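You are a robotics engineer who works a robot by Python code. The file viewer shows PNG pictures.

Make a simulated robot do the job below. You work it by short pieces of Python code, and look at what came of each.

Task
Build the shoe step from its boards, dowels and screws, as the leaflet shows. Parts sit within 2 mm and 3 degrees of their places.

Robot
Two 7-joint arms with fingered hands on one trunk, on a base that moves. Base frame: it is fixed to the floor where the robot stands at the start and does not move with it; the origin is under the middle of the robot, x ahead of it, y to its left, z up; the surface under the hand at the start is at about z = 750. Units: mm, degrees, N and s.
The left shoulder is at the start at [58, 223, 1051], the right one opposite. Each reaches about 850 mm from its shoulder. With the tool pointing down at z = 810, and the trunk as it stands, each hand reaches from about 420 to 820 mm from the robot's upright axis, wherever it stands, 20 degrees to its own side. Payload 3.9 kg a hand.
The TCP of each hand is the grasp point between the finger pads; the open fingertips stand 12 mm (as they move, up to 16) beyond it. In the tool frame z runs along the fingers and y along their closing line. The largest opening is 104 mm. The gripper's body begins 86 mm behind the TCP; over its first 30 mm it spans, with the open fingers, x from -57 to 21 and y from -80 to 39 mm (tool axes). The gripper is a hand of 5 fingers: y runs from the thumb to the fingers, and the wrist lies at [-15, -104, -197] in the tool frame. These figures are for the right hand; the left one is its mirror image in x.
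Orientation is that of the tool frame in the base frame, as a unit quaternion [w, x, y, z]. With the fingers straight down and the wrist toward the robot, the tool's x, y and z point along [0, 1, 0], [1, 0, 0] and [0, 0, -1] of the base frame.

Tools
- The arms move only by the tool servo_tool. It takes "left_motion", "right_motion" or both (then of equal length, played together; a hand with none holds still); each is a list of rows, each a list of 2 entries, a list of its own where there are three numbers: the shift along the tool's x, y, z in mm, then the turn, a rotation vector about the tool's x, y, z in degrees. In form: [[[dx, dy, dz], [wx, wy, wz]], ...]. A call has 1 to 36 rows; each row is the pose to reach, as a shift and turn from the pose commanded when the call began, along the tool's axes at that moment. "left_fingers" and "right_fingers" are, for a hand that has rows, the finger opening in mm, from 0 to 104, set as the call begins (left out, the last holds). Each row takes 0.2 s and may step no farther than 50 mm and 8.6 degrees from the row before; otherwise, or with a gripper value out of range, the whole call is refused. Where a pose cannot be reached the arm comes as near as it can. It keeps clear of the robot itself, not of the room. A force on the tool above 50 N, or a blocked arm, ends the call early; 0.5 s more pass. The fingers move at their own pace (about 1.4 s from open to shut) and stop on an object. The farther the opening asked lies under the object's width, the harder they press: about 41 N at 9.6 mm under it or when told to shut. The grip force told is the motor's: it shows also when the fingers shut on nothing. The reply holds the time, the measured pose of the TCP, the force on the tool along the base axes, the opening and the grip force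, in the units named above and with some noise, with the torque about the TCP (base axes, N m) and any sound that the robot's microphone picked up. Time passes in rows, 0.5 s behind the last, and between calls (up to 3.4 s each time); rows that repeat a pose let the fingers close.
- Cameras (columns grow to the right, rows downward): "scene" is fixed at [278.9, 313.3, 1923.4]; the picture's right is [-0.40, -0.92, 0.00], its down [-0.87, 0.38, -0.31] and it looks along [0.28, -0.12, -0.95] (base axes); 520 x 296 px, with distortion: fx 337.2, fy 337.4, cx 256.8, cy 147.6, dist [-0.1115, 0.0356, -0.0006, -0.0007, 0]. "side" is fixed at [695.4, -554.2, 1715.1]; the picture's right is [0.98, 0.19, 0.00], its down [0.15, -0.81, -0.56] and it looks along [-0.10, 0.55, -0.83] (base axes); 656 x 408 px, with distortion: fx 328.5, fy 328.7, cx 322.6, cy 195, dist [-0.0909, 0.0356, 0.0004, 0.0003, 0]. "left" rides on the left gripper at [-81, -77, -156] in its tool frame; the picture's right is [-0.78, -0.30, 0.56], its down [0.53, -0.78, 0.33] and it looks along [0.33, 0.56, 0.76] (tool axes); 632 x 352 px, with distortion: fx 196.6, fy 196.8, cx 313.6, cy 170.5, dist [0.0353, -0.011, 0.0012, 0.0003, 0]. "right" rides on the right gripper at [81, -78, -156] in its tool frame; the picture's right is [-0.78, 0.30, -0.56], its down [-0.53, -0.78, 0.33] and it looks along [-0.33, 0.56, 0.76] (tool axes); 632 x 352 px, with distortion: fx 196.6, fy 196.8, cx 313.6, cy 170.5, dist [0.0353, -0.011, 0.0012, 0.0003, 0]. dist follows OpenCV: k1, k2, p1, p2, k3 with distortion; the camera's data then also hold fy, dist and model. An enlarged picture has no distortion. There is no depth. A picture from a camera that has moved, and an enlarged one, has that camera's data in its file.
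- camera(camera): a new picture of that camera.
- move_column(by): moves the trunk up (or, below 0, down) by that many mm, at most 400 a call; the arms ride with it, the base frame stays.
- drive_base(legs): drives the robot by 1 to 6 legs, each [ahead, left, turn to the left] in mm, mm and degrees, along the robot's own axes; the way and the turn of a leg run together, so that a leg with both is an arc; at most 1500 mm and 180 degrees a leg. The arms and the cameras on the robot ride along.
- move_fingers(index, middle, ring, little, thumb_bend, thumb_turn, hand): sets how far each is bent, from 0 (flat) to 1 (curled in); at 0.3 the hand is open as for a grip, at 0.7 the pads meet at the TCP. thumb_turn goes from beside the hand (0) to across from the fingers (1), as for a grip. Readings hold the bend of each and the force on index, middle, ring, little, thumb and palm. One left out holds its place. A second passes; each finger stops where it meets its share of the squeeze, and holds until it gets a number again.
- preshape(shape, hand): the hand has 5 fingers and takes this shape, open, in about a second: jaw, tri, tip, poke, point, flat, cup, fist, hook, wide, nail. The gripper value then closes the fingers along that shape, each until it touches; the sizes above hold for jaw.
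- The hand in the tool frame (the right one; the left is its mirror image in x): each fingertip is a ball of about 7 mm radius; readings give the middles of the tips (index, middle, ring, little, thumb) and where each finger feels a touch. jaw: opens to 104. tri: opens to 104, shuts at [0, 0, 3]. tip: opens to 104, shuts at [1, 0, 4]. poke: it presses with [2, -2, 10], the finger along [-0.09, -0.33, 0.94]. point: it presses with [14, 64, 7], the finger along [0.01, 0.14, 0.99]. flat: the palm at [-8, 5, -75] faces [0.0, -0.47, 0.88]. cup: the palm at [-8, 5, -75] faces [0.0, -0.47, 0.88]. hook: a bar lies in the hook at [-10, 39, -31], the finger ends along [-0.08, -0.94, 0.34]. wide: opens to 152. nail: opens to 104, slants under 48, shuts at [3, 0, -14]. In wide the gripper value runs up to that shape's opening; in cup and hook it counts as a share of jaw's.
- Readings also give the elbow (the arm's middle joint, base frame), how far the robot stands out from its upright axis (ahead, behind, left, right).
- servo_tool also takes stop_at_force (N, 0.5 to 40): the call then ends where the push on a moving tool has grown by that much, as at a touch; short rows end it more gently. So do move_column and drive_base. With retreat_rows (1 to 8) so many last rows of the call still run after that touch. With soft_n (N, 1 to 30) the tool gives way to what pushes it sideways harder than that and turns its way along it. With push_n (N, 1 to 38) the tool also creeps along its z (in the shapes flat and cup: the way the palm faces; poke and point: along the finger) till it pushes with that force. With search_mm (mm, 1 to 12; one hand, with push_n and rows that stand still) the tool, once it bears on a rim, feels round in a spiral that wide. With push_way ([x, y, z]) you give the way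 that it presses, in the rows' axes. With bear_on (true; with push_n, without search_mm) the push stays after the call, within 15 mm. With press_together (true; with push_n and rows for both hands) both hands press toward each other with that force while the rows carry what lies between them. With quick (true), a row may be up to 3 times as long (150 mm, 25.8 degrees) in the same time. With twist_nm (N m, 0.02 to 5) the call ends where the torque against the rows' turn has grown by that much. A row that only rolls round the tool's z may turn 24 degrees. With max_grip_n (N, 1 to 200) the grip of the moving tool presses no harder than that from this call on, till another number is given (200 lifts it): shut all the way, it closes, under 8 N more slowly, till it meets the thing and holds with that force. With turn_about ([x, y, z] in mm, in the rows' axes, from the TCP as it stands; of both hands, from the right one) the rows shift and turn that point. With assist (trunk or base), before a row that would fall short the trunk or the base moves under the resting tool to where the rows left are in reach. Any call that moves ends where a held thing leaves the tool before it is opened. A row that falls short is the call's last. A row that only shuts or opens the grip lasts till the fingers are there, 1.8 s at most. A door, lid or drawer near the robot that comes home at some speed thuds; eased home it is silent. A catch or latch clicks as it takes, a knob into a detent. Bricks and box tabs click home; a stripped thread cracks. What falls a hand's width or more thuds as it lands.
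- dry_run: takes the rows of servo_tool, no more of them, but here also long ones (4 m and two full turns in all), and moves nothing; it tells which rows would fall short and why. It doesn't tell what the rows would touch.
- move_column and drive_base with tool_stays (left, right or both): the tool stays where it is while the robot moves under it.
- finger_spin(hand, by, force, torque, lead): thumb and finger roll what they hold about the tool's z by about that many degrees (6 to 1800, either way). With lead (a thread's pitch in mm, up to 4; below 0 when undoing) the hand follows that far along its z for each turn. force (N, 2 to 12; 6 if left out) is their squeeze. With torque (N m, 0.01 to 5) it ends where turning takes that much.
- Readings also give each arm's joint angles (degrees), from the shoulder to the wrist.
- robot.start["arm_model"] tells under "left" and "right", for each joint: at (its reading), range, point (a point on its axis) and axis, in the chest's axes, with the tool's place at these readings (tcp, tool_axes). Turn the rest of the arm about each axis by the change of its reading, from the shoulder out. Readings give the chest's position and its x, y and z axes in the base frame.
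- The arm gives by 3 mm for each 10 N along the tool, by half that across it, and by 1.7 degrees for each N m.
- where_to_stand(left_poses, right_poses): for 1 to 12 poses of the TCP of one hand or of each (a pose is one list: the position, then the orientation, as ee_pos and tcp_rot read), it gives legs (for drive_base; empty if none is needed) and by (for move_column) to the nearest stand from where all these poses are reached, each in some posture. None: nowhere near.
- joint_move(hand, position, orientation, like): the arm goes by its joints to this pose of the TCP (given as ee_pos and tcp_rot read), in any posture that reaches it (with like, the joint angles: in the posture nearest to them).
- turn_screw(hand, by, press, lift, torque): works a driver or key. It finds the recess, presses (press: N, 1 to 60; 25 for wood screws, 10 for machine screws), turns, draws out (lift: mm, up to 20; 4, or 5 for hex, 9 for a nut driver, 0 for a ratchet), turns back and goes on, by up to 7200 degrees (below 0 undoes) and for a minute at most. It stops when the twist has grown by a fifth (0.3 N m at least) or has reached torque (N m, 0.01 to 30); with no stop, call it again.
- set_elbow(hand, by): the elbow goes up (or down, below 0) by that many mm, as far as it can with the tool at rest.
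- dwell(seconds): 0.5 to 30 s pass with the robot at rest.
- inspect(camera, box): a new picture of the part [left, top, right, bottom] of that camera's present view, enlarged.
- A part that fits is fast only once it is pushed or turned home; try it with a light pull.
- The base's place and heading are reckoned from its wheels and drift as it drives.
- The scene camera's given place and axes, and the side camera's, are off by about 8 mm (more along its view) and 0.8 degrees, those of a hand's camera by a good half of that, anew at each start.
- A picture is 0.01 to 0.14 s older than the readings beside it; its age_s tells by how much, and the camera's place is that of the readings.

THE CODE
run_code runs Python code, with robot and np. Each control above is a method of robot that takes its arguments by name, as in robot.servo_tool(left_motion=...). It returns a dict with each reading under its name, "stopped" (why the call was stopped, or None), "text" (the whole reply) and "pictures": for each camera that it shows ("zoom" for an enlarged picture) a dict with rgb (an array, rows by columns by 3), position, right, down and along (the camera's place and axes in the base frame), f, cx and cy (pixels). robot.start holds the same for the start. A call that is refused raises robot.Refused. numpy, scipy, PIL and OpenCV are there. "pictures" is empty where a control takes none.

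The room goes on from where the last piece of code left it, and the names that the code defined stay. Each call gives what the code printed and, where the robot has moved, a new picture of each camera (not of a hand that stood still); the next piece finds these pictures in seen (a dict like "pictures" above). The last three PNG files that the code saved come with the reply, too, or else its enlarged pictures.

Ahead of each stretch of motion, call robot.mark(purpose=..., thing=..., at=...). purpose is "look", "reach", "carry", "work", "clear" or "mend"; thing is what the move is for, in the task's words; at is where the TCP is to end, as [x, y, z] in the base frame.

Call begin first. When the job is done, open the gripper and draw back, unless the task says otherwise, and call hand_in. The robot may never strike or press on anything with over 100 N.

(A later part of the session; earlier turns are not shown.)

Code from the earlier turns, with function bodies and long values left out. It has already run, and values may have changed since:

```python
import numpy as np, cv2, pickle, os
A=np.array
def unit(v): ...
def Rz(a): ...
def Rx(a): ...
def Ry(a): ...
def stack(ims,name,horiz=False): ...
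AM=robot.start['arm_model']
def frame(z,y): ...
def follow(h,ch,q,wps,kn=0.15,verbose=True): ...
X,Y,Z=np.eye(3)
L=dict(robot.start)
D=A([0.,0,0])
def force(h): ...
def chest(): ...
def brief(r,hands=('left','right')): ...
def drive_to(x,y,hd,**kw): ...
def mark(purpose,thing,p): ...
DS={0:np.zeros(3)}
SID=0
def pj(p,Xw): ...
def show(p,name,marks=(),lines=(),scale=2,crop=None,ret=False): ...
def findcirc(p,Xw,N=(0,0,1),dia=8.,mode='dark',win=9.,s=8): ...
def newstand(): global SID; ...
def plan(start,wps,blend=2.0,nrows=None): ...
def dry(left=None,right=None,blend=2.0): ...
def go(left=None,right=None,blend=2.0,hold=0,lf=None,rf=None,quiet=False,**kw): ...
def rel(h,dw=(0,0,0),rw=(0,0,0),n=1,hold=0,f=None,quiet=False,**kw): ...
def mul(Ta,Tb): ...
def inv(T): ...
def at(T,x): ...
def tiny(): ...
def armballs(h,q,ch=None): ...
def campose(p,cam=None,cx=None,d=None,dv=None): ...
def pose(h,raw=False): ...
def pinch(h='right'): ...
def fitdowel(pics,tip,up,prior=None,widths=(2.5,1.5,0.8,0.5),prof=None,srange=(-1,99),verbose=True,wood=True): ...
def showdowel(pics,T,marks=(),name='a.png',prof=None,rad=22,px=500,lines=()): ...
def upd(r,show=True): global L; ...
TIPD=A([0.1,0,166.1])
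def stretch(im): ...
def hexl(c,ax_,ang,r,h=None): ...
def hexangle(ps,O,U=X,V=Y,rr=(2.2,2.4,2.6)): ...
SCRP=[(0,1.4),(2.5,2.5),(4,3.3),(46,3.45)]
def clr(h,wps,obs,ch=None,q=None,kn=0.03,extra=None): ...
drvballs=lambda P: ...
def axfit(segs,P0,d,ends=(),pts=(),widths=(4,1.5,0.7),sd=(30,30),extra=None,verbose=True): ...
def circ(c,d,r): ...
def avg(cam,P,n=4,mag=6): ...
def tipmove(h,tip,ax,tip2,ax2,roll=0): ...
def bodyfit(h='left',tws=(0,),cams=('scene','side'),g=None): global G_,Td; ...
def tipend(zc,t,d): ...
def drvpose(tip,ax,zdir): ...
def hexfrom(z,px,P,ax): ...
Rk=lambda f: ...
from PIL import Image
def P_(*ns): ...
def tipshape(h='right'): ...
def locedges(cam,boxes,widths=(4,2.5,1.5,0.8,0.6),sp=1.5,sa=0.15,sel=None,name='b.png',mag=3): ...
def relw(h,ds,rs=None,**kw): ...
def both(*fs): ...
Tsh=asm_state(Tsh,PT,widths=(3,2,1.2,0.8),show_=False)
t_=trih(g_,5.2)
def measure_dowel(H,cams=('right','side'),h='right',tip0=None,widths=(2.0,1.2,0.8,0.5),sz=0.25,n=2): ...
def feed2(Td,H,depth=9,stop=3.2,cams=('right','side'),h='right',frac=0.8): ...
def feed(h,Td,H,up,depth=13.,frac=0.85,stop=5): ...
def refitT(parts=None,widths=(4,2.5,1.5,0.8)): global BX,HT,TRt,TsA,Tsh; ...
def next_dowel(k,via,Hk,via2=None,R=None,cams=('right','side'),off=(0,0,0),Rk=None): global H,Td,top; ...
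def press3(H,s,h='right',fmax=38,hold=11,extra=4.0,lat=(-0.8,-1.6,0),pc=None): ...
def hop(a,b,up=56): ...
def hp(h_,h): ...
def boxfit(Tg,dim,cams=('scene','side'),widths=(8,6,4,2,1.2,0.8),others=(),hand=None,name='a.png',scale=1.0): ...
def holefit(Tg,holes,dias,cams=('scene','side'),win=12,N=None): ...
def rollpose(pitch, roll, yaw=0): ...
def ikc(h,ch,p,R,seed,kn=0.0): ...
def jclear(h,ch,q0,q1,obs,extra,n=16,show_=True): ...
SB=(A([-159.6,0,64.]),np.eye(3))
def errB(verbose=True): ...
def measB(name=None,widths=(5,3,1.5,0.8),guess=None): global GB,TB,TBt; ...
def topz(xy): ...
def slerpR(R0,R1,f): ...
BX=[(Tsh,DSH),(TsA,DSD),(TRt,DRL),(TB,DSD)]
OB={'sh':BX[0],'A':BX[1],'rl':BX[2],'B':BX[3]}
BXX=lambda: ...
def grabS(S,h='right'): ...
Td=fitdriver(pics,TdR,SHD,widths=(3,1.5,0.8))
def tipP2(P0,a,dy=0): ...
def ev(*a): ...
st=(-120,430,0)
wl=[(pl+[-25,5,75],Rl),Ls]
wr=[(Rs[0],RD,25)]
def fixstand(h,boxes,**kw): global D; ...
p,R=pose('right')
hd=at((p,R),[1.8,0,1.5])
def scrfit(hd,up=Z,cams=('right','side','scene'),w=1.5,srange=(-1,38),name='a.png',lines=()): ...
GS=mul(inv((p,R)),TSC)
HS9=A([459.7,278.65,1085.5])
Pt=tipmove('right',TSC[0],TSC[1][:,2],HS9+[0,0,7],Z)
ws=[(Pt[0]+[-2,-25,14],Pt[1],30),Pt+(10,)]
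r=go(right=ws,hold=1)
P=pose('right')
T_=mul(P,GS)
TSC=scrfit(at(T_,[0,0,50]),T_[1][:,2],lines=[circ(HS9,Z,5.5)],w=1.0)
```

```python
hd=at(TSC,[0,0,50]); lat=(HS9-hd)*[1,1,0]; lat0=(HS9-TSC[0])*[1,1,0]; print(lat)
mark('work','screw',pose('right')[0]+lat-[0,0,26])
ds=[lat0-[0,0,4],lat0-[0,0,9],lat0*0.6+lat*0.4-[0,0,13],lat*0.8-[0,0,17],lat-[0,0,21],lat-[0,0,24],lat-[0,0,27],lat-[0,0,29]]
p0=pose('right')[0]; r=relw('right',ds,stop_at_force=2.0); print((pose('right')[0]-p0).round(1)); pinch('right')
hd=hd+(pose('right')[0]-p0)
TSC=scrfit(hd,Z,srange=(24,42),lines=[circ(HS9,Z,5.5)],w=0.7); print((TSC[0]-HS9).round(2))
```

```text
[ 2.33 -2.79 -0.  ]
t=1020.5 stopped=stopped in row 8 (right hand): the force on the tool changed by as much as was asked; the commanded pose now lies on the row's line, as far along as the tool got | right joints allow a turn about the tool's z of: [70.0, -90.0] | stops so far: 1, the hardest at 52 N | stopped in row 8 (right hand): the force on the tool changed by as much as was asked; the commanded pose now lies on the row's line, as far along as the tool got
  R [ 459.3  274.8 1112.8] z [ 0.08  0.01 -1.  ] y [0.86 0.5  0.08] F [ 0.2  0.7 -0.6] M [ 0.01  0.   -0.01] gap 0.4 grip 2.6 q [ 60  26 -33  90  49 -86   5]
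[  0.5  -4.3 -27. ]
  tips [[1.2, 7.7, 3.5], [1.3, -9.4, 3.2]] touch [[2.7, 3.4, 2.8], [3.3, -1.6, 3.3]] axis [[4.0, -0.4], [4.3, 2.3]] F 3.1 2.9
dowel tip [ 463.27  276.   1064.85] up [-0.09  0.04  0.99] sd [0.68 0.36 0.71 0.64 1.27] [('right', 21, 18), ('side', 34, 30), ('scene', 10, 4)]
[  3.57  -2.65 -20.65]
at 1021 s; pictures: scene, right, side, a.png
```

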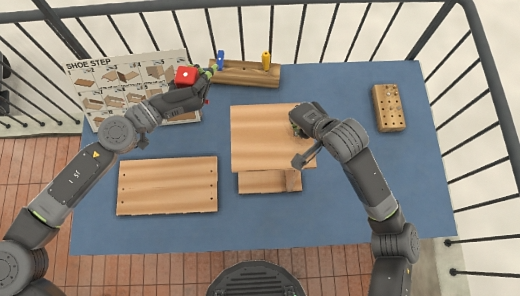

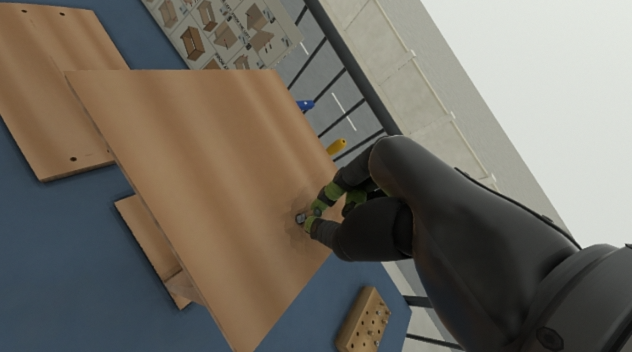

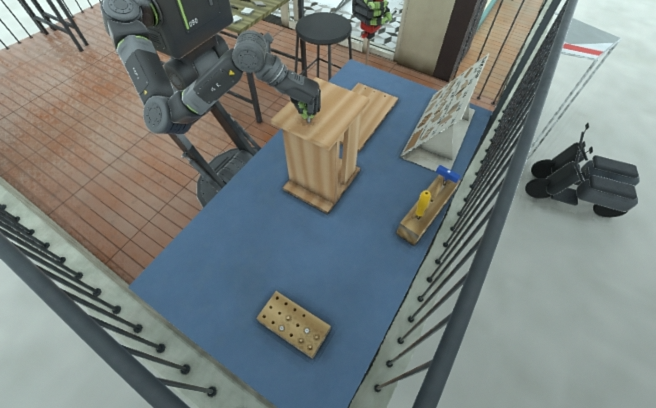

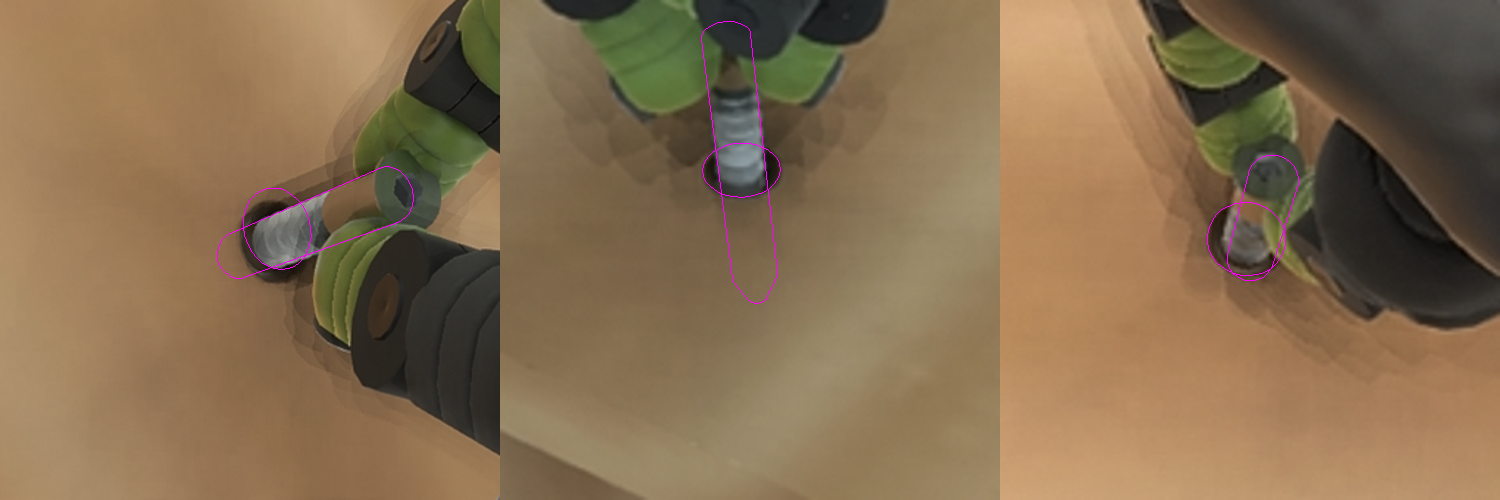

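```python
pics=bodyfit()
RB1=Rz(10)@Ry(-2)@Rx(-12.5)@frame(X,Z); PB1=(A([413,418,1077.6]),RB1)
pr,Rr=pose('right'); pl,Rl=pose('left')
preB=(PB1[0]-RB1[:,2]*85,RB1)
wr=[(pr+[0,0,1],Rr,0.7),(pr+[-2,0,26],Rr,14),(A([385,315,1160.]),slerpR(Rr,RB1,0.3)),(A([322,385,1115.]),slerpR(Rr,RB1,0.8)),preB]
Lh=drvpose(HS9+[0,0,30+14],-Z,Rz(-20)@X)
wl=[(pl+[-1,-6,1],Rl,1.2),(Lh[0]+[10,60,14],Lh[1]),Lh+(16,)]
clr('right',wr,OB,extra=tipshape()); clr('left',wl,OB,extra=drvballs)
n=max(len(plan(pose(h),w)) for h,w in (('left',wl),('right',wr))); pL=plan(pose('left'),wl,2.0,n); pR=plan(pose('right'),wr,2.0,n)
def logs(h,ps,ch=None,q=None):
    ch=ch or chest(); return follow(h,ch,L[h+'_joint angles'] if q is None else q,[pose(h)]+list(ps),0.03,verbose=False)[1][1:]
def armarm(pL,pR,exl,exr):
    out=[]
    for ql,qr,a,b in zip(logs('left',pL),logs('right',pR),pL,pR):
        BL=armballs('left',ql)+exl(a); BR=armballs('right',qr)+exr(b)
        out.append(round(min(np.linalg.norm(c1-c2)-r1-r2 for c1,r1 in BL for c2,r2 in BR)))
    print('  arm to arm',out)
armarm(pL,pR,drvballs,tipshape()); r=dry(left=wl,right=wr); tiny()
```

```text
driver in tool [  1.6  -0.4 -53.3] [-121.1    0.2  123. ] [(0.19, 123)]
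  err 0.0 marg 10 {'sh': 26, 'A': 245, 'rl': 95, 'B': 10} rail 338 end [   9   21  -48  106 -122  -42  114]
  err 0.0 marg 32 {'sh': 59, 'A': 362, 'rl': 81, 'B': 43} rail 481 end [ 107    9 -104   74   -5   -6   21]
  arm to arm [186, 185, 183, 181, 173, 168, 154, 132, 115, 107, 99, 84, 84, 90, 98, 104, 107]
rows 17 every row is in reach
left fingertips at the last pose, as now bent (base frame): [[562.0, 58.0, 1287.0], [555.0, 85.0, 1305.0], [557.0, 77.0, 1320.0], [524.0, 31.0, 1333.0], [571.0, 66.0, 1289.0]]
right fingertips at the last pose, as now bent (base frame): [[456.0, 259.0, 1083.0], [399.0, 259.0, 1073.0], [387.0, 243.0, 1073.0], [380.0, 234.0, 1074.0], [455.0, 255.0, 1067.0]]
at 1021 s; pictures: scene, side
```

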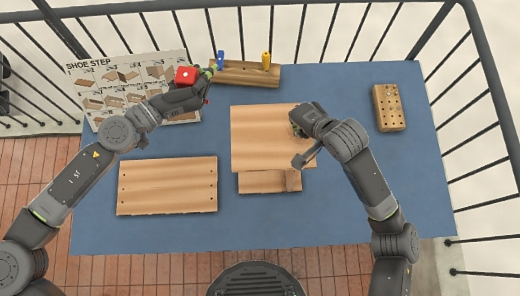

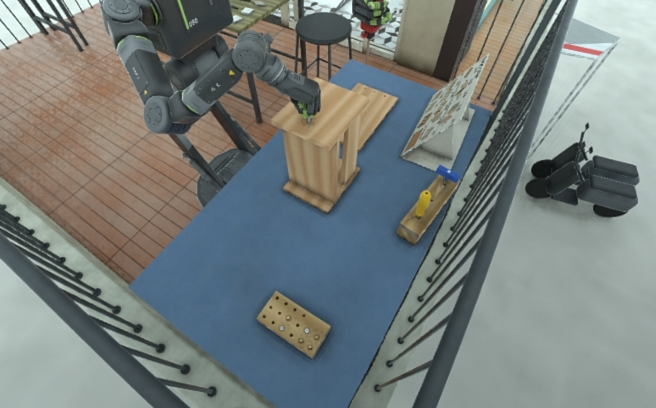

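```python
print(A(AM['right']['range']).round().tolist())
ch=chest()
for q in ([9,21,-48,106,-122,-42,114],[10,5,-32,100,32,39,-43]):
    print(ev('right',ch,q,[preB,PB1]),ev('right',ch,q,[tipP2(PB1,a,max(0,a-45)*2.5) for a in range(0,91,10)]))
for via in ([((385,315,1160),0.3),((322,385,1115),0.8)],[((385,280,1160),0.3),((322,290,1110),0.8),((315,350,1085),0.97)],[((380,260,1160),0.35),((320,270,1120),0.85),((312,340,1090),1)],[((400,340,1160),0.2),((330,400,1140),0.6)]):
    w_=wr[:2]+[(A(v,float),slerpR(Rr,RB1,f)) for v,f in via]+[preB]
    lg=logs('right',plan(pose('right'),w_)); print([q[4:].round().astype(int).tolist() for q in lg[4::2]],lg[-1].round())
print(dry(right=wr).keys())
```

```text
[[-66.0, 170.0], [-23.0, 147.0], [-147.0, 147.0], [2.0, 144.0], [-164.0, 164.0], [-115.0, 115.0], [-172.0, 172.0]]
(0.0, 41, [28, 20, -59, 91, -110, -49, 116]) (93.4, 3, [-1, -3, 16, 89, -92, -22, 169])
(0.0, 30, [13, 7, -35, 91, 36, 33, -45]) (0.0, 31, [6, 17, -9, 74, 77, 51, 27])
[[52, -82, 13], [40, -75, 25], [17, -66, 33], [-12, -54, 39], [-46, -35, 48], [-111, -26, 102], [-122, -43, 114]] [   9.   21.  -49.  106. -122.  -43.  114.]
[[53, -82, 13], [43, -72, 22], [24, -60, 30], [-2, -43, 35], [-28, -19, 39], [-44, 16, 30], [-40, 32, 13]] [-11. -16. -11. 106. -38.  33.  10.]
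[[53, -82, 12], [45, -71, 19], [30, -58, 27], [6, -43, 32], [-17, -22, 34], [-31, 8, 28], [-33, 29, 12], [-30, 31, 4]] [-10. -12. -14. 106. -30.  31.   4.]
[[51, -83, 15], [35, -78, 29], [12, -71, 37], [-18, -62, 43], [-52, -44, 58], [-100, -39, 96], [-114, -49, 109]] [  15.   25.  -56.  106. -114.  -49.  109.]
rows 17 every row is in reach
right fingertips at the last pose, as now bent (base frame): [[456.0, 259.0, 1083.0], [399.0, 259.0, 1073.0], [387.0, 243.0, 1073.0], [380.0, 234.0, 1074.0], [455.0, 255.0, 1067.0]]
dict_keys(['stopped', 'text', 'every row is in reach', 'right fingertips at the last pose, as now bent (base frame)', 'pictures'])
at 1021 s; pictures: scene, side
```

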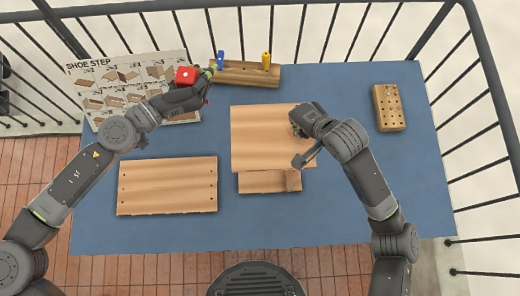

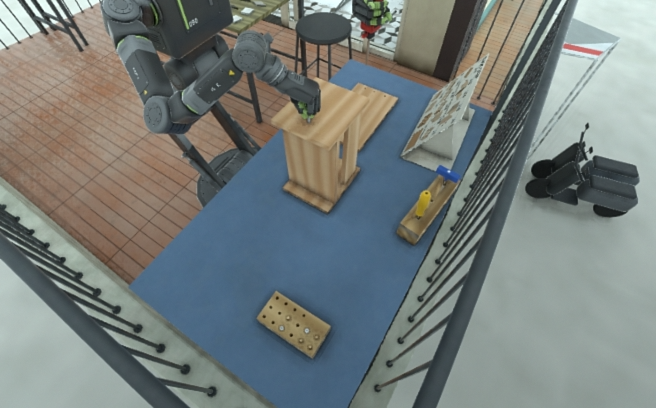

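```python
for yw in (10,20,30):
  for via in ([((380,270,1160),0.35,0.6),((320,290,1120),0.85,1),((312,350,1090),1,0.4)],[((385,300,1160),0.35,0.6),((320,340,1120),0.85,1)]):
    w_=wr[:2]+[(A(v,float),Rz(yw*k)@slerpR(Rr,RB1,f)) for v,f,k in via]+[preB]
    lg=logs('right',plan(pose('right'),w_)); print(yw,[q[4:].round().astype(int).tolist() for q in lg[4::2]],lg[-1].round())
```

```text
10 [[54, -82, 11], [49, -70, 15], [39, -54, 19], [21, -36, 22], [6, -15, 19], [-4, 8, 11], [-11, 25, -3], [-13, 28, -10]] [ -8.  -6. -19. 106. -13.  28. -10.]
10 [[53, -82, 11], [47, -71, 17], [34, -58, 22], [14, -42, 25], [-5, -21, 24], [-19, 3, 18], [-25, 26, 3]] [-10. -10. -16. 106. -24.  30.  -1.]
20 [[55, -82, 9], [54, -69, 10], [52, -53, 9], [43, -32, 7], [36, -10, 2], [30, 12, -4], [21, 22, -17], [14, 28, -30]] [ -5.   3. -27. 106.  14.  28. -32.]
20 [[54, -81, 10], [52, -69, 12], [45, -54, 12], [32, -34, 12], [22, -13, 8], [14, 7, 0], [4, 19, -14], [1, 28, -22]] [ -7.  -1. -23. 106.   1.  28. -22.]
30 [[56, -82, 8], [59, -69, 5], [63, -52, -2], [66, -30, -11], [103, -11, -58], [118, -34, -92], [118, -39, -114], [121, -42, -141], [134, -36, -164]] [ -12.  -20.   -8.  106.  134.  -36. -164.]
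30 [[55, -82, 9], [57, -70, 7], [57, -55, 3], [54, -35, -3], [56, -10, -13], [53, 18, -16], [49, 21, -33], [43, 27, -48], [40, 34, -53]] [  1.  13. -37. 106.  40.  34. -53.]
at 1021 s; pictures: none, as the robot has not moved
```

```python
via=[((385,300,1160),0.35,0.6),((320,340,1120),0.85,1)]
wr=wr[:2]+[(A(v,float),Rz(20*k)@slerpR(Rr,RB1,f)) for v,f,k in via]+[preB]
clr('right',wr,OB,extra=tipshape())
mark('reach','side B and screw',PB1[0])
r=go(left=wl,right=wr,rf=30)
print(r['text'][:300])
```

```text
err 0.0 marg 15 {'sh': 26, 'A': 245, 'rl': 95, 'B': 10} rail 306 end [ -6   0 -24 106   3  28 -23]
t=1026.1 stopped=None | left joints allow a turn about the tool's z of: [50.0, -70.0] | right joints allow a turn about the tool's z of: [20.0, -250.0] | stops so far: 1, the hardest at 52 N
  L [ 507.7  258.7 1292.3] z [ 0.94 -0.34 -0.02] y [-0.34 -0.94 -0.1 ] F [ 0.8 -0.4 -3.8] M [-0.06 -0.15 -0.01] gap 0.3 grip 65.8 q [ 107    9 -104   74   -2   -6   17]
  R [ 328.5  402.8 1075.6] z [0.98 0.17 0.03] y [-0.07  0.21  0.97] F [ 0.1  0.4 -0.1] M [ 0.04 -0.    0.02] gap 27.7 grip 0.0 q [ -4   5 -28 107  17  28 -35]
time_s: 1026.1
left_ee_pos: [567.0, 59.5, 1294.2]
left_tcp_rot: [0.215, 0.655, -0.283, 0.666]
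left_wrist_force: [0.6, -0.7, -3.8]
left_moment: [-0.11, -0.12, -0.01]
left_finger_gap: 0.3
left_grasp_force: 65.8
left_shape: fingers
left_bend: [0.73, 0.84, 0.8, 0.41, 0.63, 0.98]
left_finger forces: [32.
at 1026 s; pictures: scene, right, left, side
```

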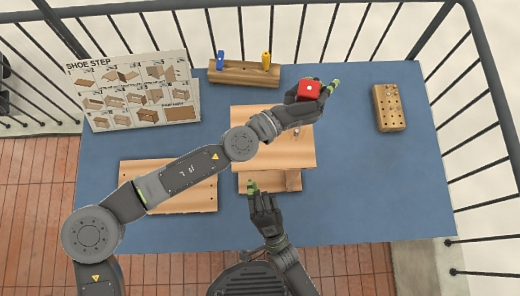

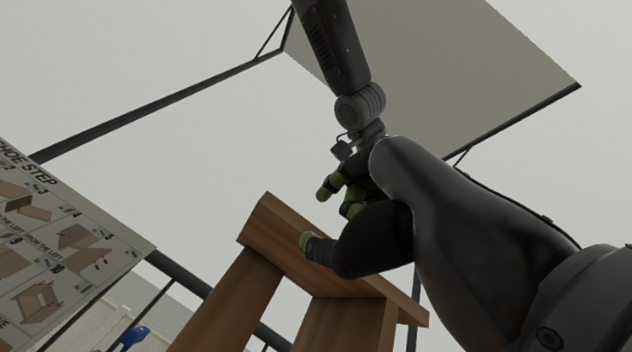

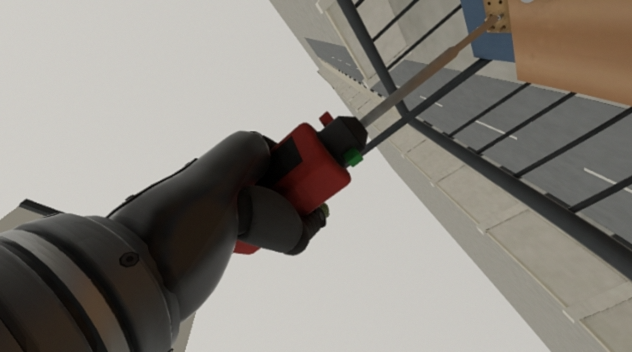

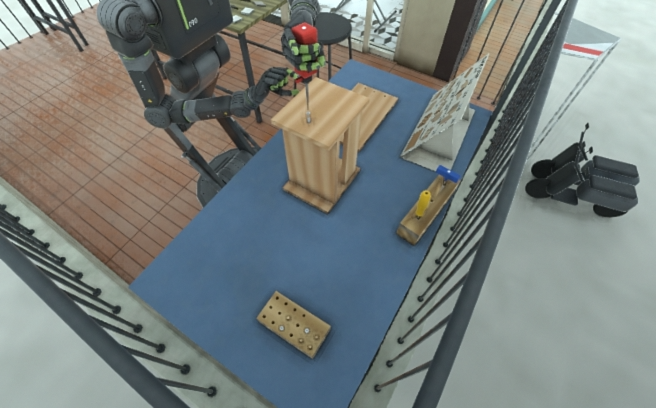

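```python
r=upd(robot.preshape(shape='jaw',hand='right'),False)
locedges('right',BX,name=None); refitT()
mark('reach','side B',PB1[0])
r=go(right=[PB1+(28,)],rf=50,max_grip_n=200,hold=1,quiet=True)
locedges('right',BX,name=None); TB=mul(Tsh,SB); P=pose('right'); print(at(inv(TB),P[0]).round(1),L['right_fingertips'],L['right_finger_gap'],force('right').round(1))
print(np.round([at(P,t)[2]-TB[0][2] for t in L['right_fingertips']],1)); tiny()
```

```text
asm [174.92 441.78 982.47] sd [0.06 0.12 0.11 0.02 0.02 0.02] [('right', 0, 0), ('right', 0, 0), ('right', 0, 0), ('right', 0, 0), ('right', 94, 94), ('right', 0, 0), ('right', 25, 0), ('right', 203, 173), ('right', 12, 11)]
  dv [ 0.44 -1.37  1.21 -0.18  0.    0.18]
asm [459.82 278.62 917.73] sd [0.03 0.04 0.04 0.01 0.01 0.01] [('scene', 312, 210), ('side', 440, 335)]
  T moved [-0.02  0.04  0.  ] [-0.02 -0.    0.02]
asm [260.86 457.18 988.45] sd [0.1  0.08 0.19 0.02 0.04 0.02] [('right', 0, 0), ('right', 0, 0), ('right', 0, 0), ('right', 0, 0), ('right', 100, 97), ('right', 0, 0), ('right', 10, 10), ('right', 102, 83), ('right', 4, 1)]
  dv [-0.05  0.19 -1.45  0.03 -0.04  0.05]
[ 0.6 49.1 74.4] [[6.0, 31.6, 4.0], [-10.9, 31.8, 4.3], [-27.4, 32.5, 1.2], [-41.8, 35.4, -11.6], [0.2, -32.5, 3.1]] 49.6 [ 0.  -0.3  0. ]
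[ 29.1  32.9  37.   42.5 -32.3]
at 1033 s; pictures: scene, right, side
```

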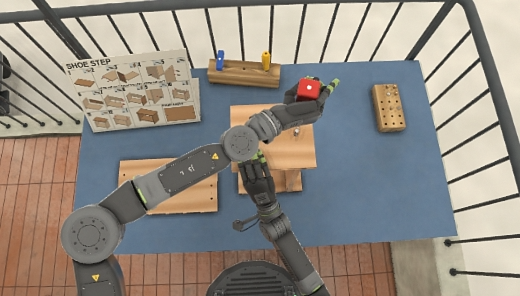

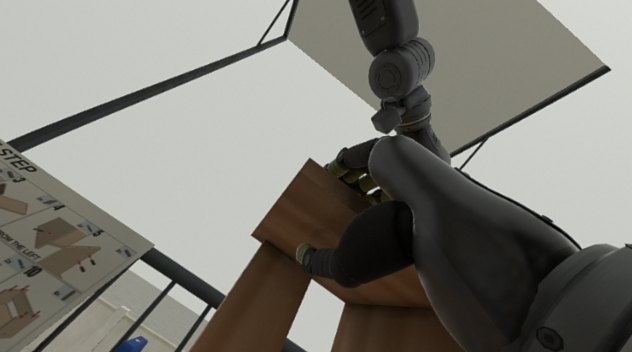

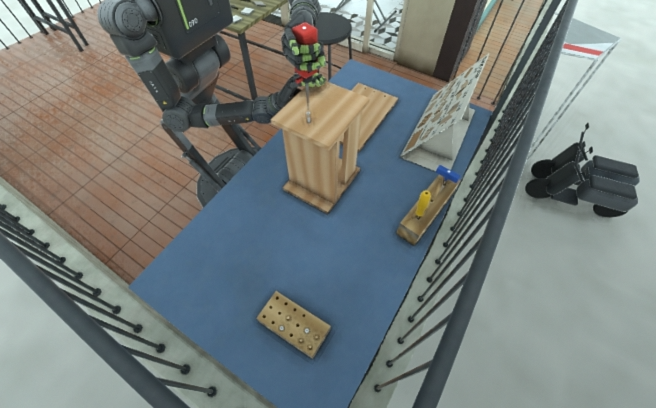

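```python
r=rel('right',[0,0,0.8],f=0,hold=1); print(L['right_finger forces'])
refitT(); HS9=HS9+0
pics=bodyfit(); t=at(Td,TIPD); d=-Td[1][:,2]; print(t.round(2),d.round(3))
zd=avg('side',t,4); zc=avg('scene',t,4); zl=avg('left',t-[0,0,4],4,mag=5)
stack([show(zd,None,crop=(t,70),scale=4,marks=[t,HS9]),show(zc,None,crop=(t,56),scale=5,marks=[t,HS9]),show(zl,None,scale=1.1,marks=[t])],'a.png',True)
```

```text
t=1034.9 stopped=None | right joints allow a turn about the tool's z of: [20.0, -270.0] | stops so far: 1, the hardest at 52 N
  R [ 412.6  416.4 1077.6] z [0.98 0.18 0.03] y [-0.07  0.21  0.98] F [-0.7  0.2  0. ] M [-0.1  -0.01  0.02] gap 6.3 grip 41.1 q [ 10   2 -28  91  20  29 -34]
[21.0, 10.5, 5.4, 0.0, 38.0, 0.1]
asm [459.5  278.77 917.71] sd [0.02 0.03 0.04 0.01 0.01 0.01] [('scene', 285, 210), ('side', 434, 323)]
  T moved [-0.32  0.15 -0.02] [-0.01 -0.01 -0.06]
  driver in tool [  1.5  -1.6 -51.9] [-120.2    1.9  123.4] [(0.25, 123)]
[ 461.3   275.04 1130.28] [-0.01  0.02  1.  ]
at 1035 s; pictures: scene, right, side, a.png
```

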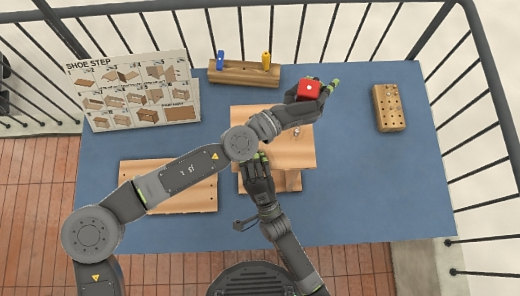

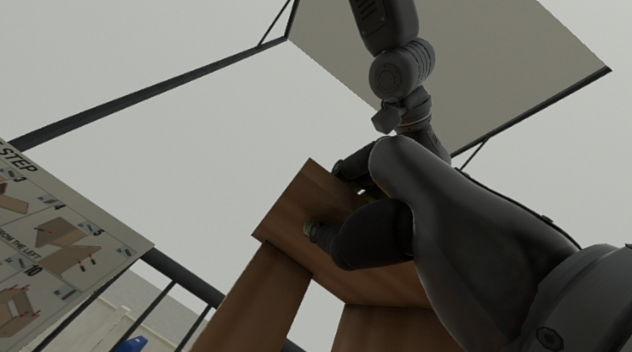

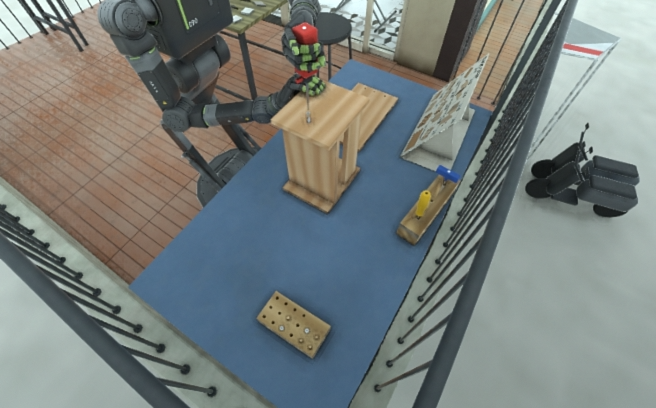

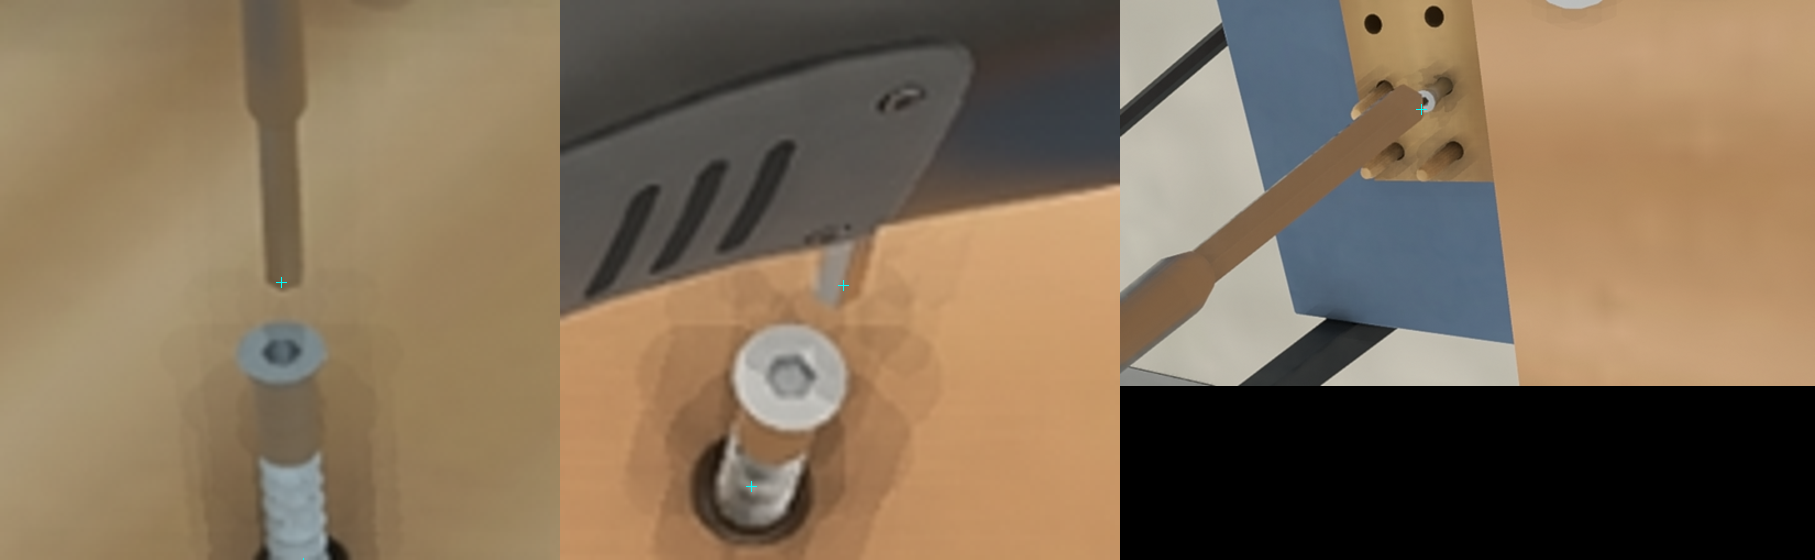

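```python
P_('hexangle','bitangle','hexlines','hexpts','bitfit','midline','endedge','onplane','stretch','rect','hexl','tipend')
```

```text
None
None
None
None
None
None
at 1035 s; pictures: none, as the robot has not moved
```

```python
def headtri(g,n=4):
    zs=[avg(c,g,n,6) for c in ('scene','side')]; fs=[findcirc(z,g,dia=10.1,mode='screw',win=10) for z in zs]
    rs_=[(campose(z)[0],unit(f[1]-campose(z)[0])) for z,f in zip(zs,fs)]
    Mx=sum(np.eye(3)-np.outer(d,d) for o,d in rs_); H_=np.linalg.solve(Mx,sum((np.eye(3)-np.outer(d,d))@o for o,d in rs_))
    print('  head',H_.round(2),[(round(f[2],2),round(f[3],2)) for f in fs],'miss',[round(float(np.linalg.norm(np.cross(H_-o,d))),2) for o,d in rs_]); return H_,zs
HD,zs=headtri(HS9+[0,0,30]); print((HD-HS9).round(2))
a1,c1,o1=hexangle([zs[0]],HD); a2,c2,o2=hexangle([zs[1]],HD)
zd2=avg('side',t+d*45,3); zl2=avg('left',t+d*50,2,mag=3)
TIP,BD=axfit([(zd,3,12,2.2),(zd,12,22,2.2),(zd2,28,45,3.5),(zd2,45,70,3.5),(zc,2,8,2.2)],t,d,widths=(2.5,1.0,0.6),sd=(2,0.5))
TIP,g_=tipend(zd,TIP,BD); print(TIP.round(2),BD.round(3),g_)
tl,bl=axfit([(zl,9,19,2.1),(zl2,30,50,3.45),(zl2,55,78,3.45)],TIP,BD,widths=(3,1.0,0.6),sd=(3,2)); print('left cam',tl.round(2),bl.round(3))
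stack([o1,o2,show(zc,None,crop=(TIP,24),scale=10,lines=hexl(TIP,-BD,0,2.3)),stretch(show(zl,None,crop=(TIP+BD*4,60),scale=4))],'a.png',True)
```

```text
head [ 458.3   278.49 1116.59] [(np.float64(10.02), 0.04), (np.float64(9.83), 0.1)] miss [0.02, 0.02]
[-1.4  -0.16 31.09]
  hex r 2.2 angle 30 centre [ 458.3   278.49 1116.59] score 5.0
  hex r 2.2 angle 34 centre [ 458.3   278.39 1116.59] score 3.7
  axis [ 461.31  275.55 1130.27] [-0.01  0.02  1.  ] res [-0.   -0.1   0.31 -0.08 -0.  ] r [2.   2.1  3.25 3.45 2.1 ]
[ 461.33  275.51 1127.77] [-0.01  0.02  1.  ] 0.16569519
  axis [ 460.02  274.74 1127.77] [-0.01  0.02  1.  ] res [-0.02  0.04 -0.02] r [1.95 3.25 3.25]
left cam [ 460.02  274.74 1127.77] [-0.01  0.01  1.  ]
at 1035 s; pictures: a.png
```

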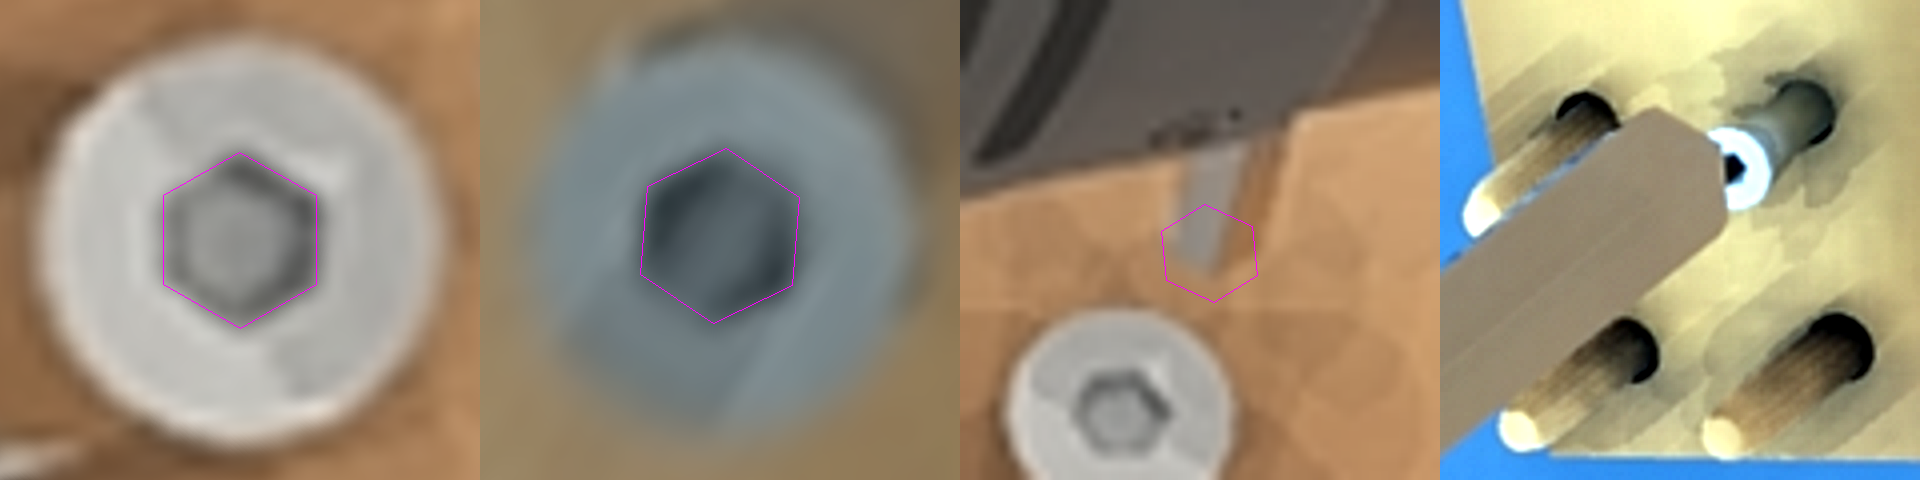

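```python
t=A([461.3,275.5,1130.3]); zd=avg('side',t,6); zc=avg('scene',t,6); zl=avg('left',t,4,mag=6)
def crop_(z,P,r,sc):
    c=pj(z,P); x0,y0=int(c[0]-r),int(c[1]-r); return Image.fromarray(z['rgb']).crop((x0,y0,x0+2*r,y0+2*r)).resize((2*r*sc,2*r*sc),Image.BICUBIC),(x0,y0,sc)
i1,k1=crop_(zd,t,15,20); i2,k2=crop_(zc,t,15,20); i3,k3=crop_(zl,A([460,274.7,1130.3]),50,6)
stack([stretch(i1),stretch(i2),stretch(i3)],'a.png',True)
def px(k,u,v): return A([k[0]+(u+0.5)/k[2]-0.5,k[1]+(v+0.5)/k[2]-0.5])
```

```text
at 1035 s; pictures: a.png
```

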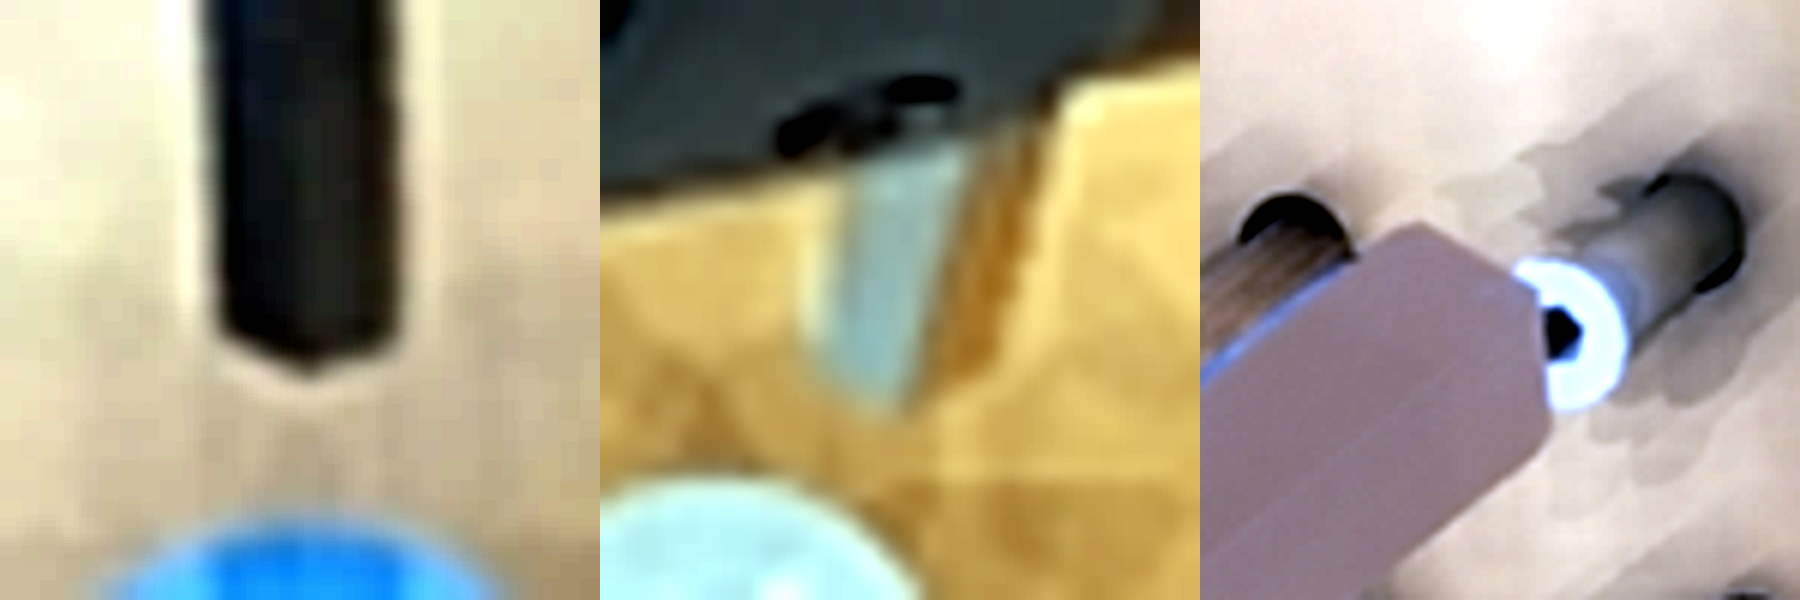

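```python
def tri2(zs,Ps):
    rs_=[(campose(z)[0],unit(P-campose(z)[0])) for z,P in zip(zs,Ps)]
    Mx=sum(np.eye(3)-np.outer(d,d) for o,d in rs_); H_=np.linalg.solve(Mx,sum((np.eye(3)-np.outer(d,d))@o for o,d in rs_)); print('  tri',H_.round(2),'miss',[round(float(np.linalg.norm(np.cross(H_-o,d))),2) for o,d in rs_]); return H_
cs,as_=hexfrom(zd,[px(k1,*u) for u in ((222,333),(310,378),(402,347))],t,Z)
cc,ac=hexfrom(zc,[px(k2,*u) for u in ((212,368),(297,422),(395,372))],t,Z)
cl,al=hexfrom(zl,[px(k3,*u) for u in ((220,220),(340,295),(352,440))],t,Z)
print(cs.round(2),cc.round(2),cl.round(2)); TIP=tri2([zd,zc],[cs,cc])
np.set_printoptions(precision=3); print(BD,bl,-Td[1][:,2]); np.set_printoptions(precision=2)
```

```text
r 2.31 angle 55.9 res 0.07
   r 2.31 angle 54.7 res 0.08
   r 2.20 angle 54.4 res 0.02
[ 461.22  275.96 1130.3 ] [ 461.41  275.7  1130.3 ] [ 460.76  273.35 1130.3 ]
  tri [ 461.34  275.74 1130.51] miss [0.02, 0.02]
[-0.007  0.019  1.   ] [-0.013  0.015  1.   ] [-0.008  0.018  1.   ]
at 1035 s; pictures: none, as the robot has not moved
```

```python
BD=unit(A([-0.009,0.017,1])); P=pose('left'); TT_=at(inv(P),TIP); TA_=-P[1].T@BD; print(TT_,TA_)
Pt=tipmove('left',TIP,BD,HD+[0,0,3.2],unit(A([-0.006,0,1])),roll=-24)
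Pm=tipmove('left',TIP,BD,HD+[0.5,-0.5,8],unit(A([-0.007,0.005,1])),roll=-19)
mark('reach','screw',Pt[0]); clr('left',[Pm,Pt],OB)
r=go(left=[Pm+(20,5),Pt+(5,3)],hold=1)
def tipcrops(t=None):
    global zd,zc,zl,k1,k2,k3,t_
    t_=at(pose('left'),TT_) if t is None else t; zd=avg('side',t_,6); zc=avg('scene',t_,6); zl=avg('left',t_,3,mag=5)
    i1,k1=crop_(zd,t_,20,15); i2,k2=crop_(zc,t_,20,15); i3,k3=crop_(zl,t_,75,4); stack([stretch(i1),stretch(i2),stretch(i3)],'a.png',True); print('predicted tip',t_.round(2))
tipcrops()
```

```text
[-163.39   16.02  -47.1 ] [-0.99  0.11  0.03]
  err 0.0 marg 29 {'sh': 155, 'A': 417, 'rl': 139, 'B': 98} rail 516 end [ 97   6 -93  56  -6  32   8]
t=1037.2 stopped=None | left joints allow a turn about the tool's z of: [90.0, -100.0] | stops so far: 1, the hardest at 52 N
  L [ 493.5  240.7 1283.2] z [ 0.72 -0.69 -0.03] y [-0.69 -0.71 -0.11] F [-0.2 -0.1 -3.3] M [-0.13 -0.13  0.01] gap 0.3 grip 65.0 q [ 97   7 -93  56  -6  32   8]
predicted tip [ 457.38  277.29 1120.3 ]
at 1037 s; pictures: scene, left, side, a.png
```

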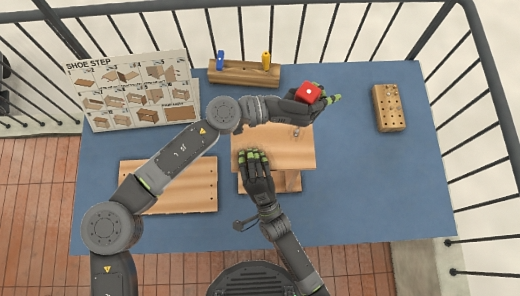

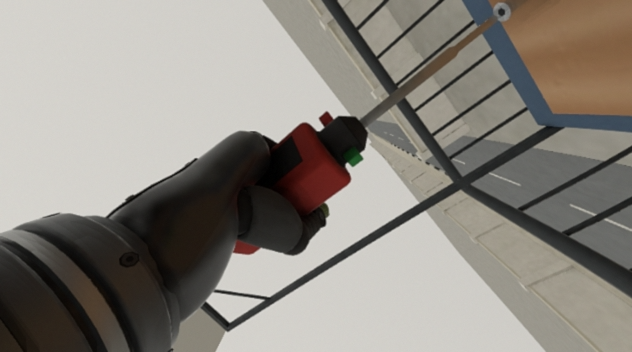

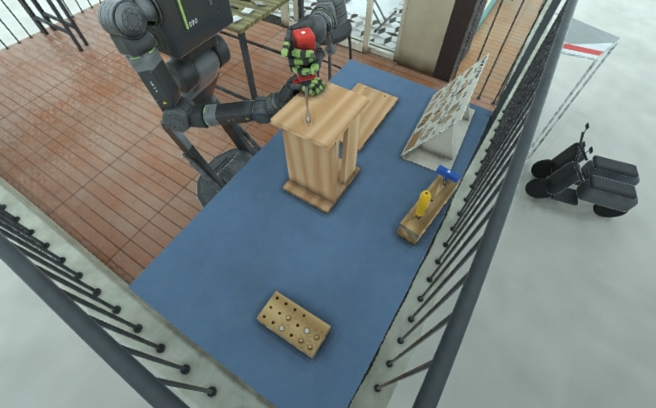

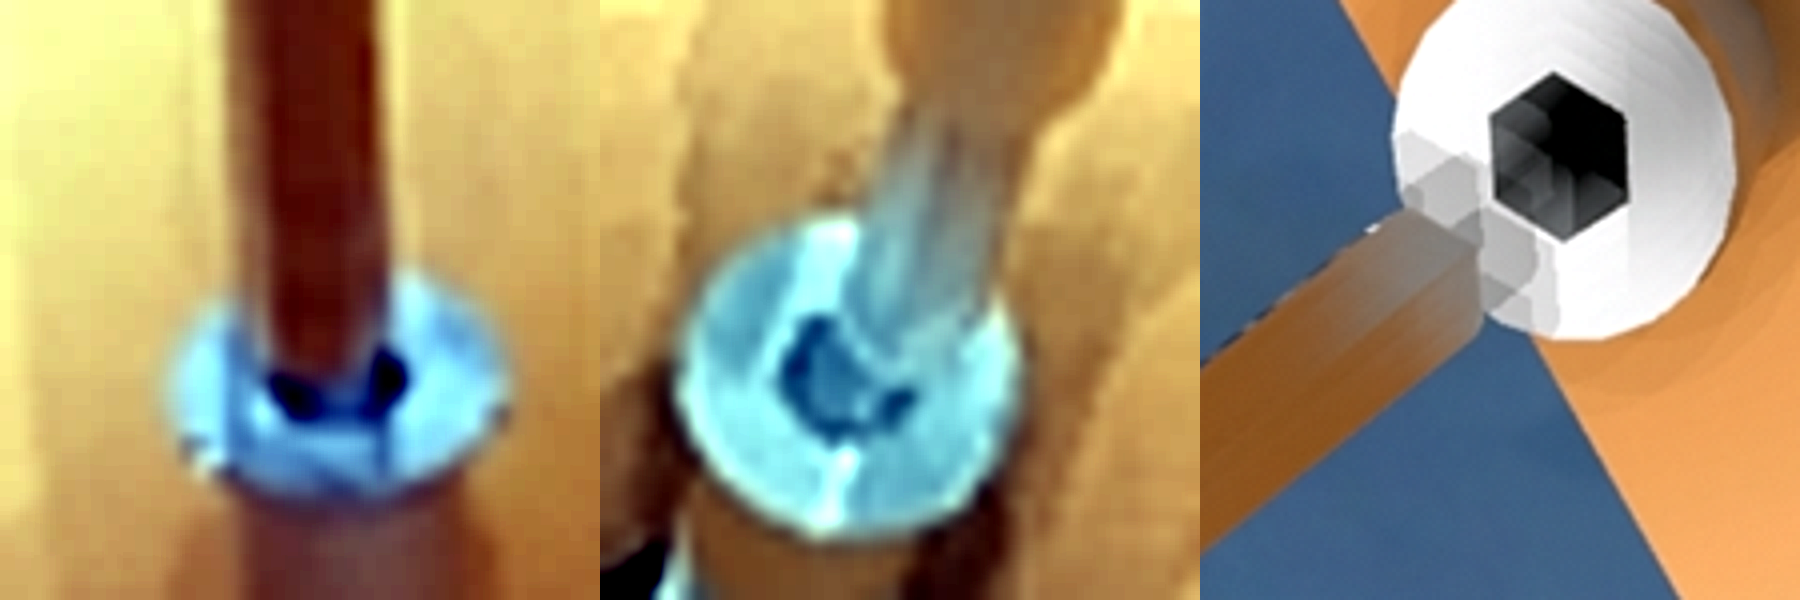

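```python
def bitoff(rec,bit):
    global TIP,BD,HDl
    ch_,ah=hexfrom(zl,[px(k3,*u) for u in rec],HD,Z); off=HD-ch_
    cb,ab=hexfrom(zl,[px(k3,*u) for u in bit],t_-off,Z); o=campose(zl)[0]+off; dd=unit(cb+off-o)
    up=-pose('left')[1]@TA_; zd2=avg('side',t_+up*45,3)
    T1,B1=axfit([(zd,6,14,2.1),(zd,14,22,2.1),(zd2,28,45,3.4),(zd2,45,70,3.4),(zc,10,19,2.1),(zc,26,34,3.4)],t_,up,widths=(2.5,1.0,0.6),sd=(2,0.3))
    Mx=sum(np.eye(3)-np.outer(d,d) for d in (dd,B1)); TIP=np.linalg.solve(Mx,(np.eye(3)-np.outer(dd,dd))@o+(np.eye(3)-np.outer(B1,B1))@T1); BD=B1
    print('  camera off',off.round(2),'miss %.2f'%np.linalg.norm(np.cross(TIP-o,dd)),'tip - head',(TIP-HD).round(2),'hex %.1f vs %.1f'%(ab,ah),BD.round(3))
bitoff(((353,70),(427,113),(430,200),(363,243),(295,205),(289,117)),((220,207),(280,246),(281,325)))
stack([show(z,None,crop=(TIP,30),scale=8,lines=hexl(TIP,-BD,31,2.25,18)+hexl(HD,-Z,31,2.25)) for z in (zd,zc)],'a.png',True)
```

```text
r 2.31 angle 31.7 res 0.08
   r 2.06 angle 26.9 res 0.06
  axis [ 457.38  277.27 1120.3 ] [-0.  0.  1.] res [-0.07  0.02  0.11 -0.06 -0.06  0.06] r [2.25 2.35 3.15 3.45 2.2  3.3 ]
  camera off [2.84 2.83 0.  ] miss 0.64 tip - head [-0.29 -1.15  3.11] hex 26.9 vs 31.7 [-0.  0.  1.]
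at 1037 s; pictures: a.png
```

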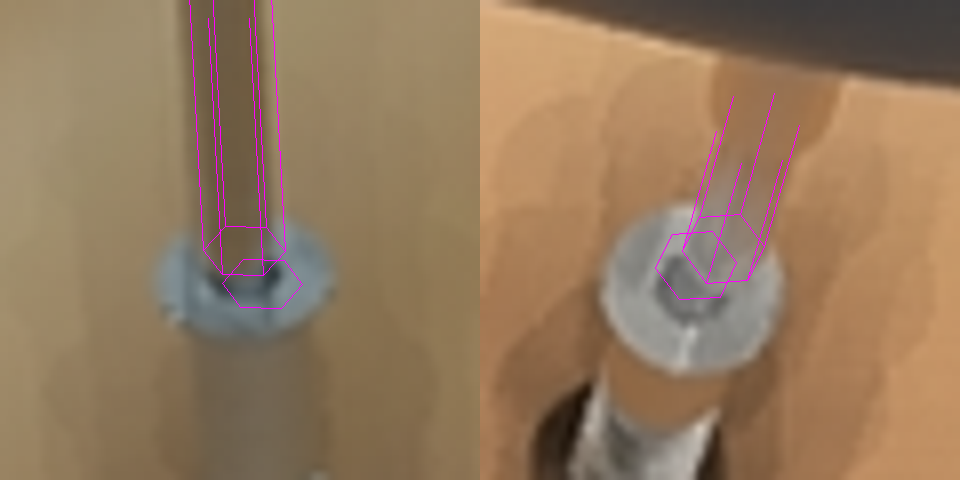

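```python
HD,zs=headtri(HD); refitT(); print((HD-at(mul(Tsh,SB),[-7.98,0.15,-63.97])).round(2))
bitoff(((353,70),(427,113),(430,200),(363,243),(295,205),(289,117)),((220,207),(280,246),(281,325)))
stack([show(z,None,crop=(TIP,30),scale=8,lines=hexl(TIP,-BD,31,2.25,18)+hexl(HD,-Z,31,2.25)+[circ(HD,Z,5)]) for z in (zd,zc)],'a.png',True)
```

```text
head [ 456.93  278.76 1116.61] [(np.float64(9.92), 0.2), (np.float64(9.94), 0.34)] miss [0.0, 0.0]
asm [458.05 279.21 917.68] sd [0.02 0.03 0.04 0.01 0.01 0.01] [('scene', 296, 220), ('side', 428, 319)]
  T moved [-1.45  0.44 -0.03] [ 0.    0.   -0.45]
[-0.95 -0.43 31.35]
   r 2.31 angle 31.7 res 0.08
   r 2.06 angle 26.9 res 0.06
  axis [ 457.38  277.27 1120.3 ] [-0.  0.  1.] res [-0.07  0.02  0.11 -0.06 -0.06  0.06] r [2.25 2.35 3.15 3.45 2.2  3.3 ]
  camera off [1.47 3.06 0.  ] miss 0.03 tip - head [ 0.43 -1.5   2.81] hex 26.9 vs 31.7 [-0.  0.  1.]
at 1037 s; pictures: a.png
```

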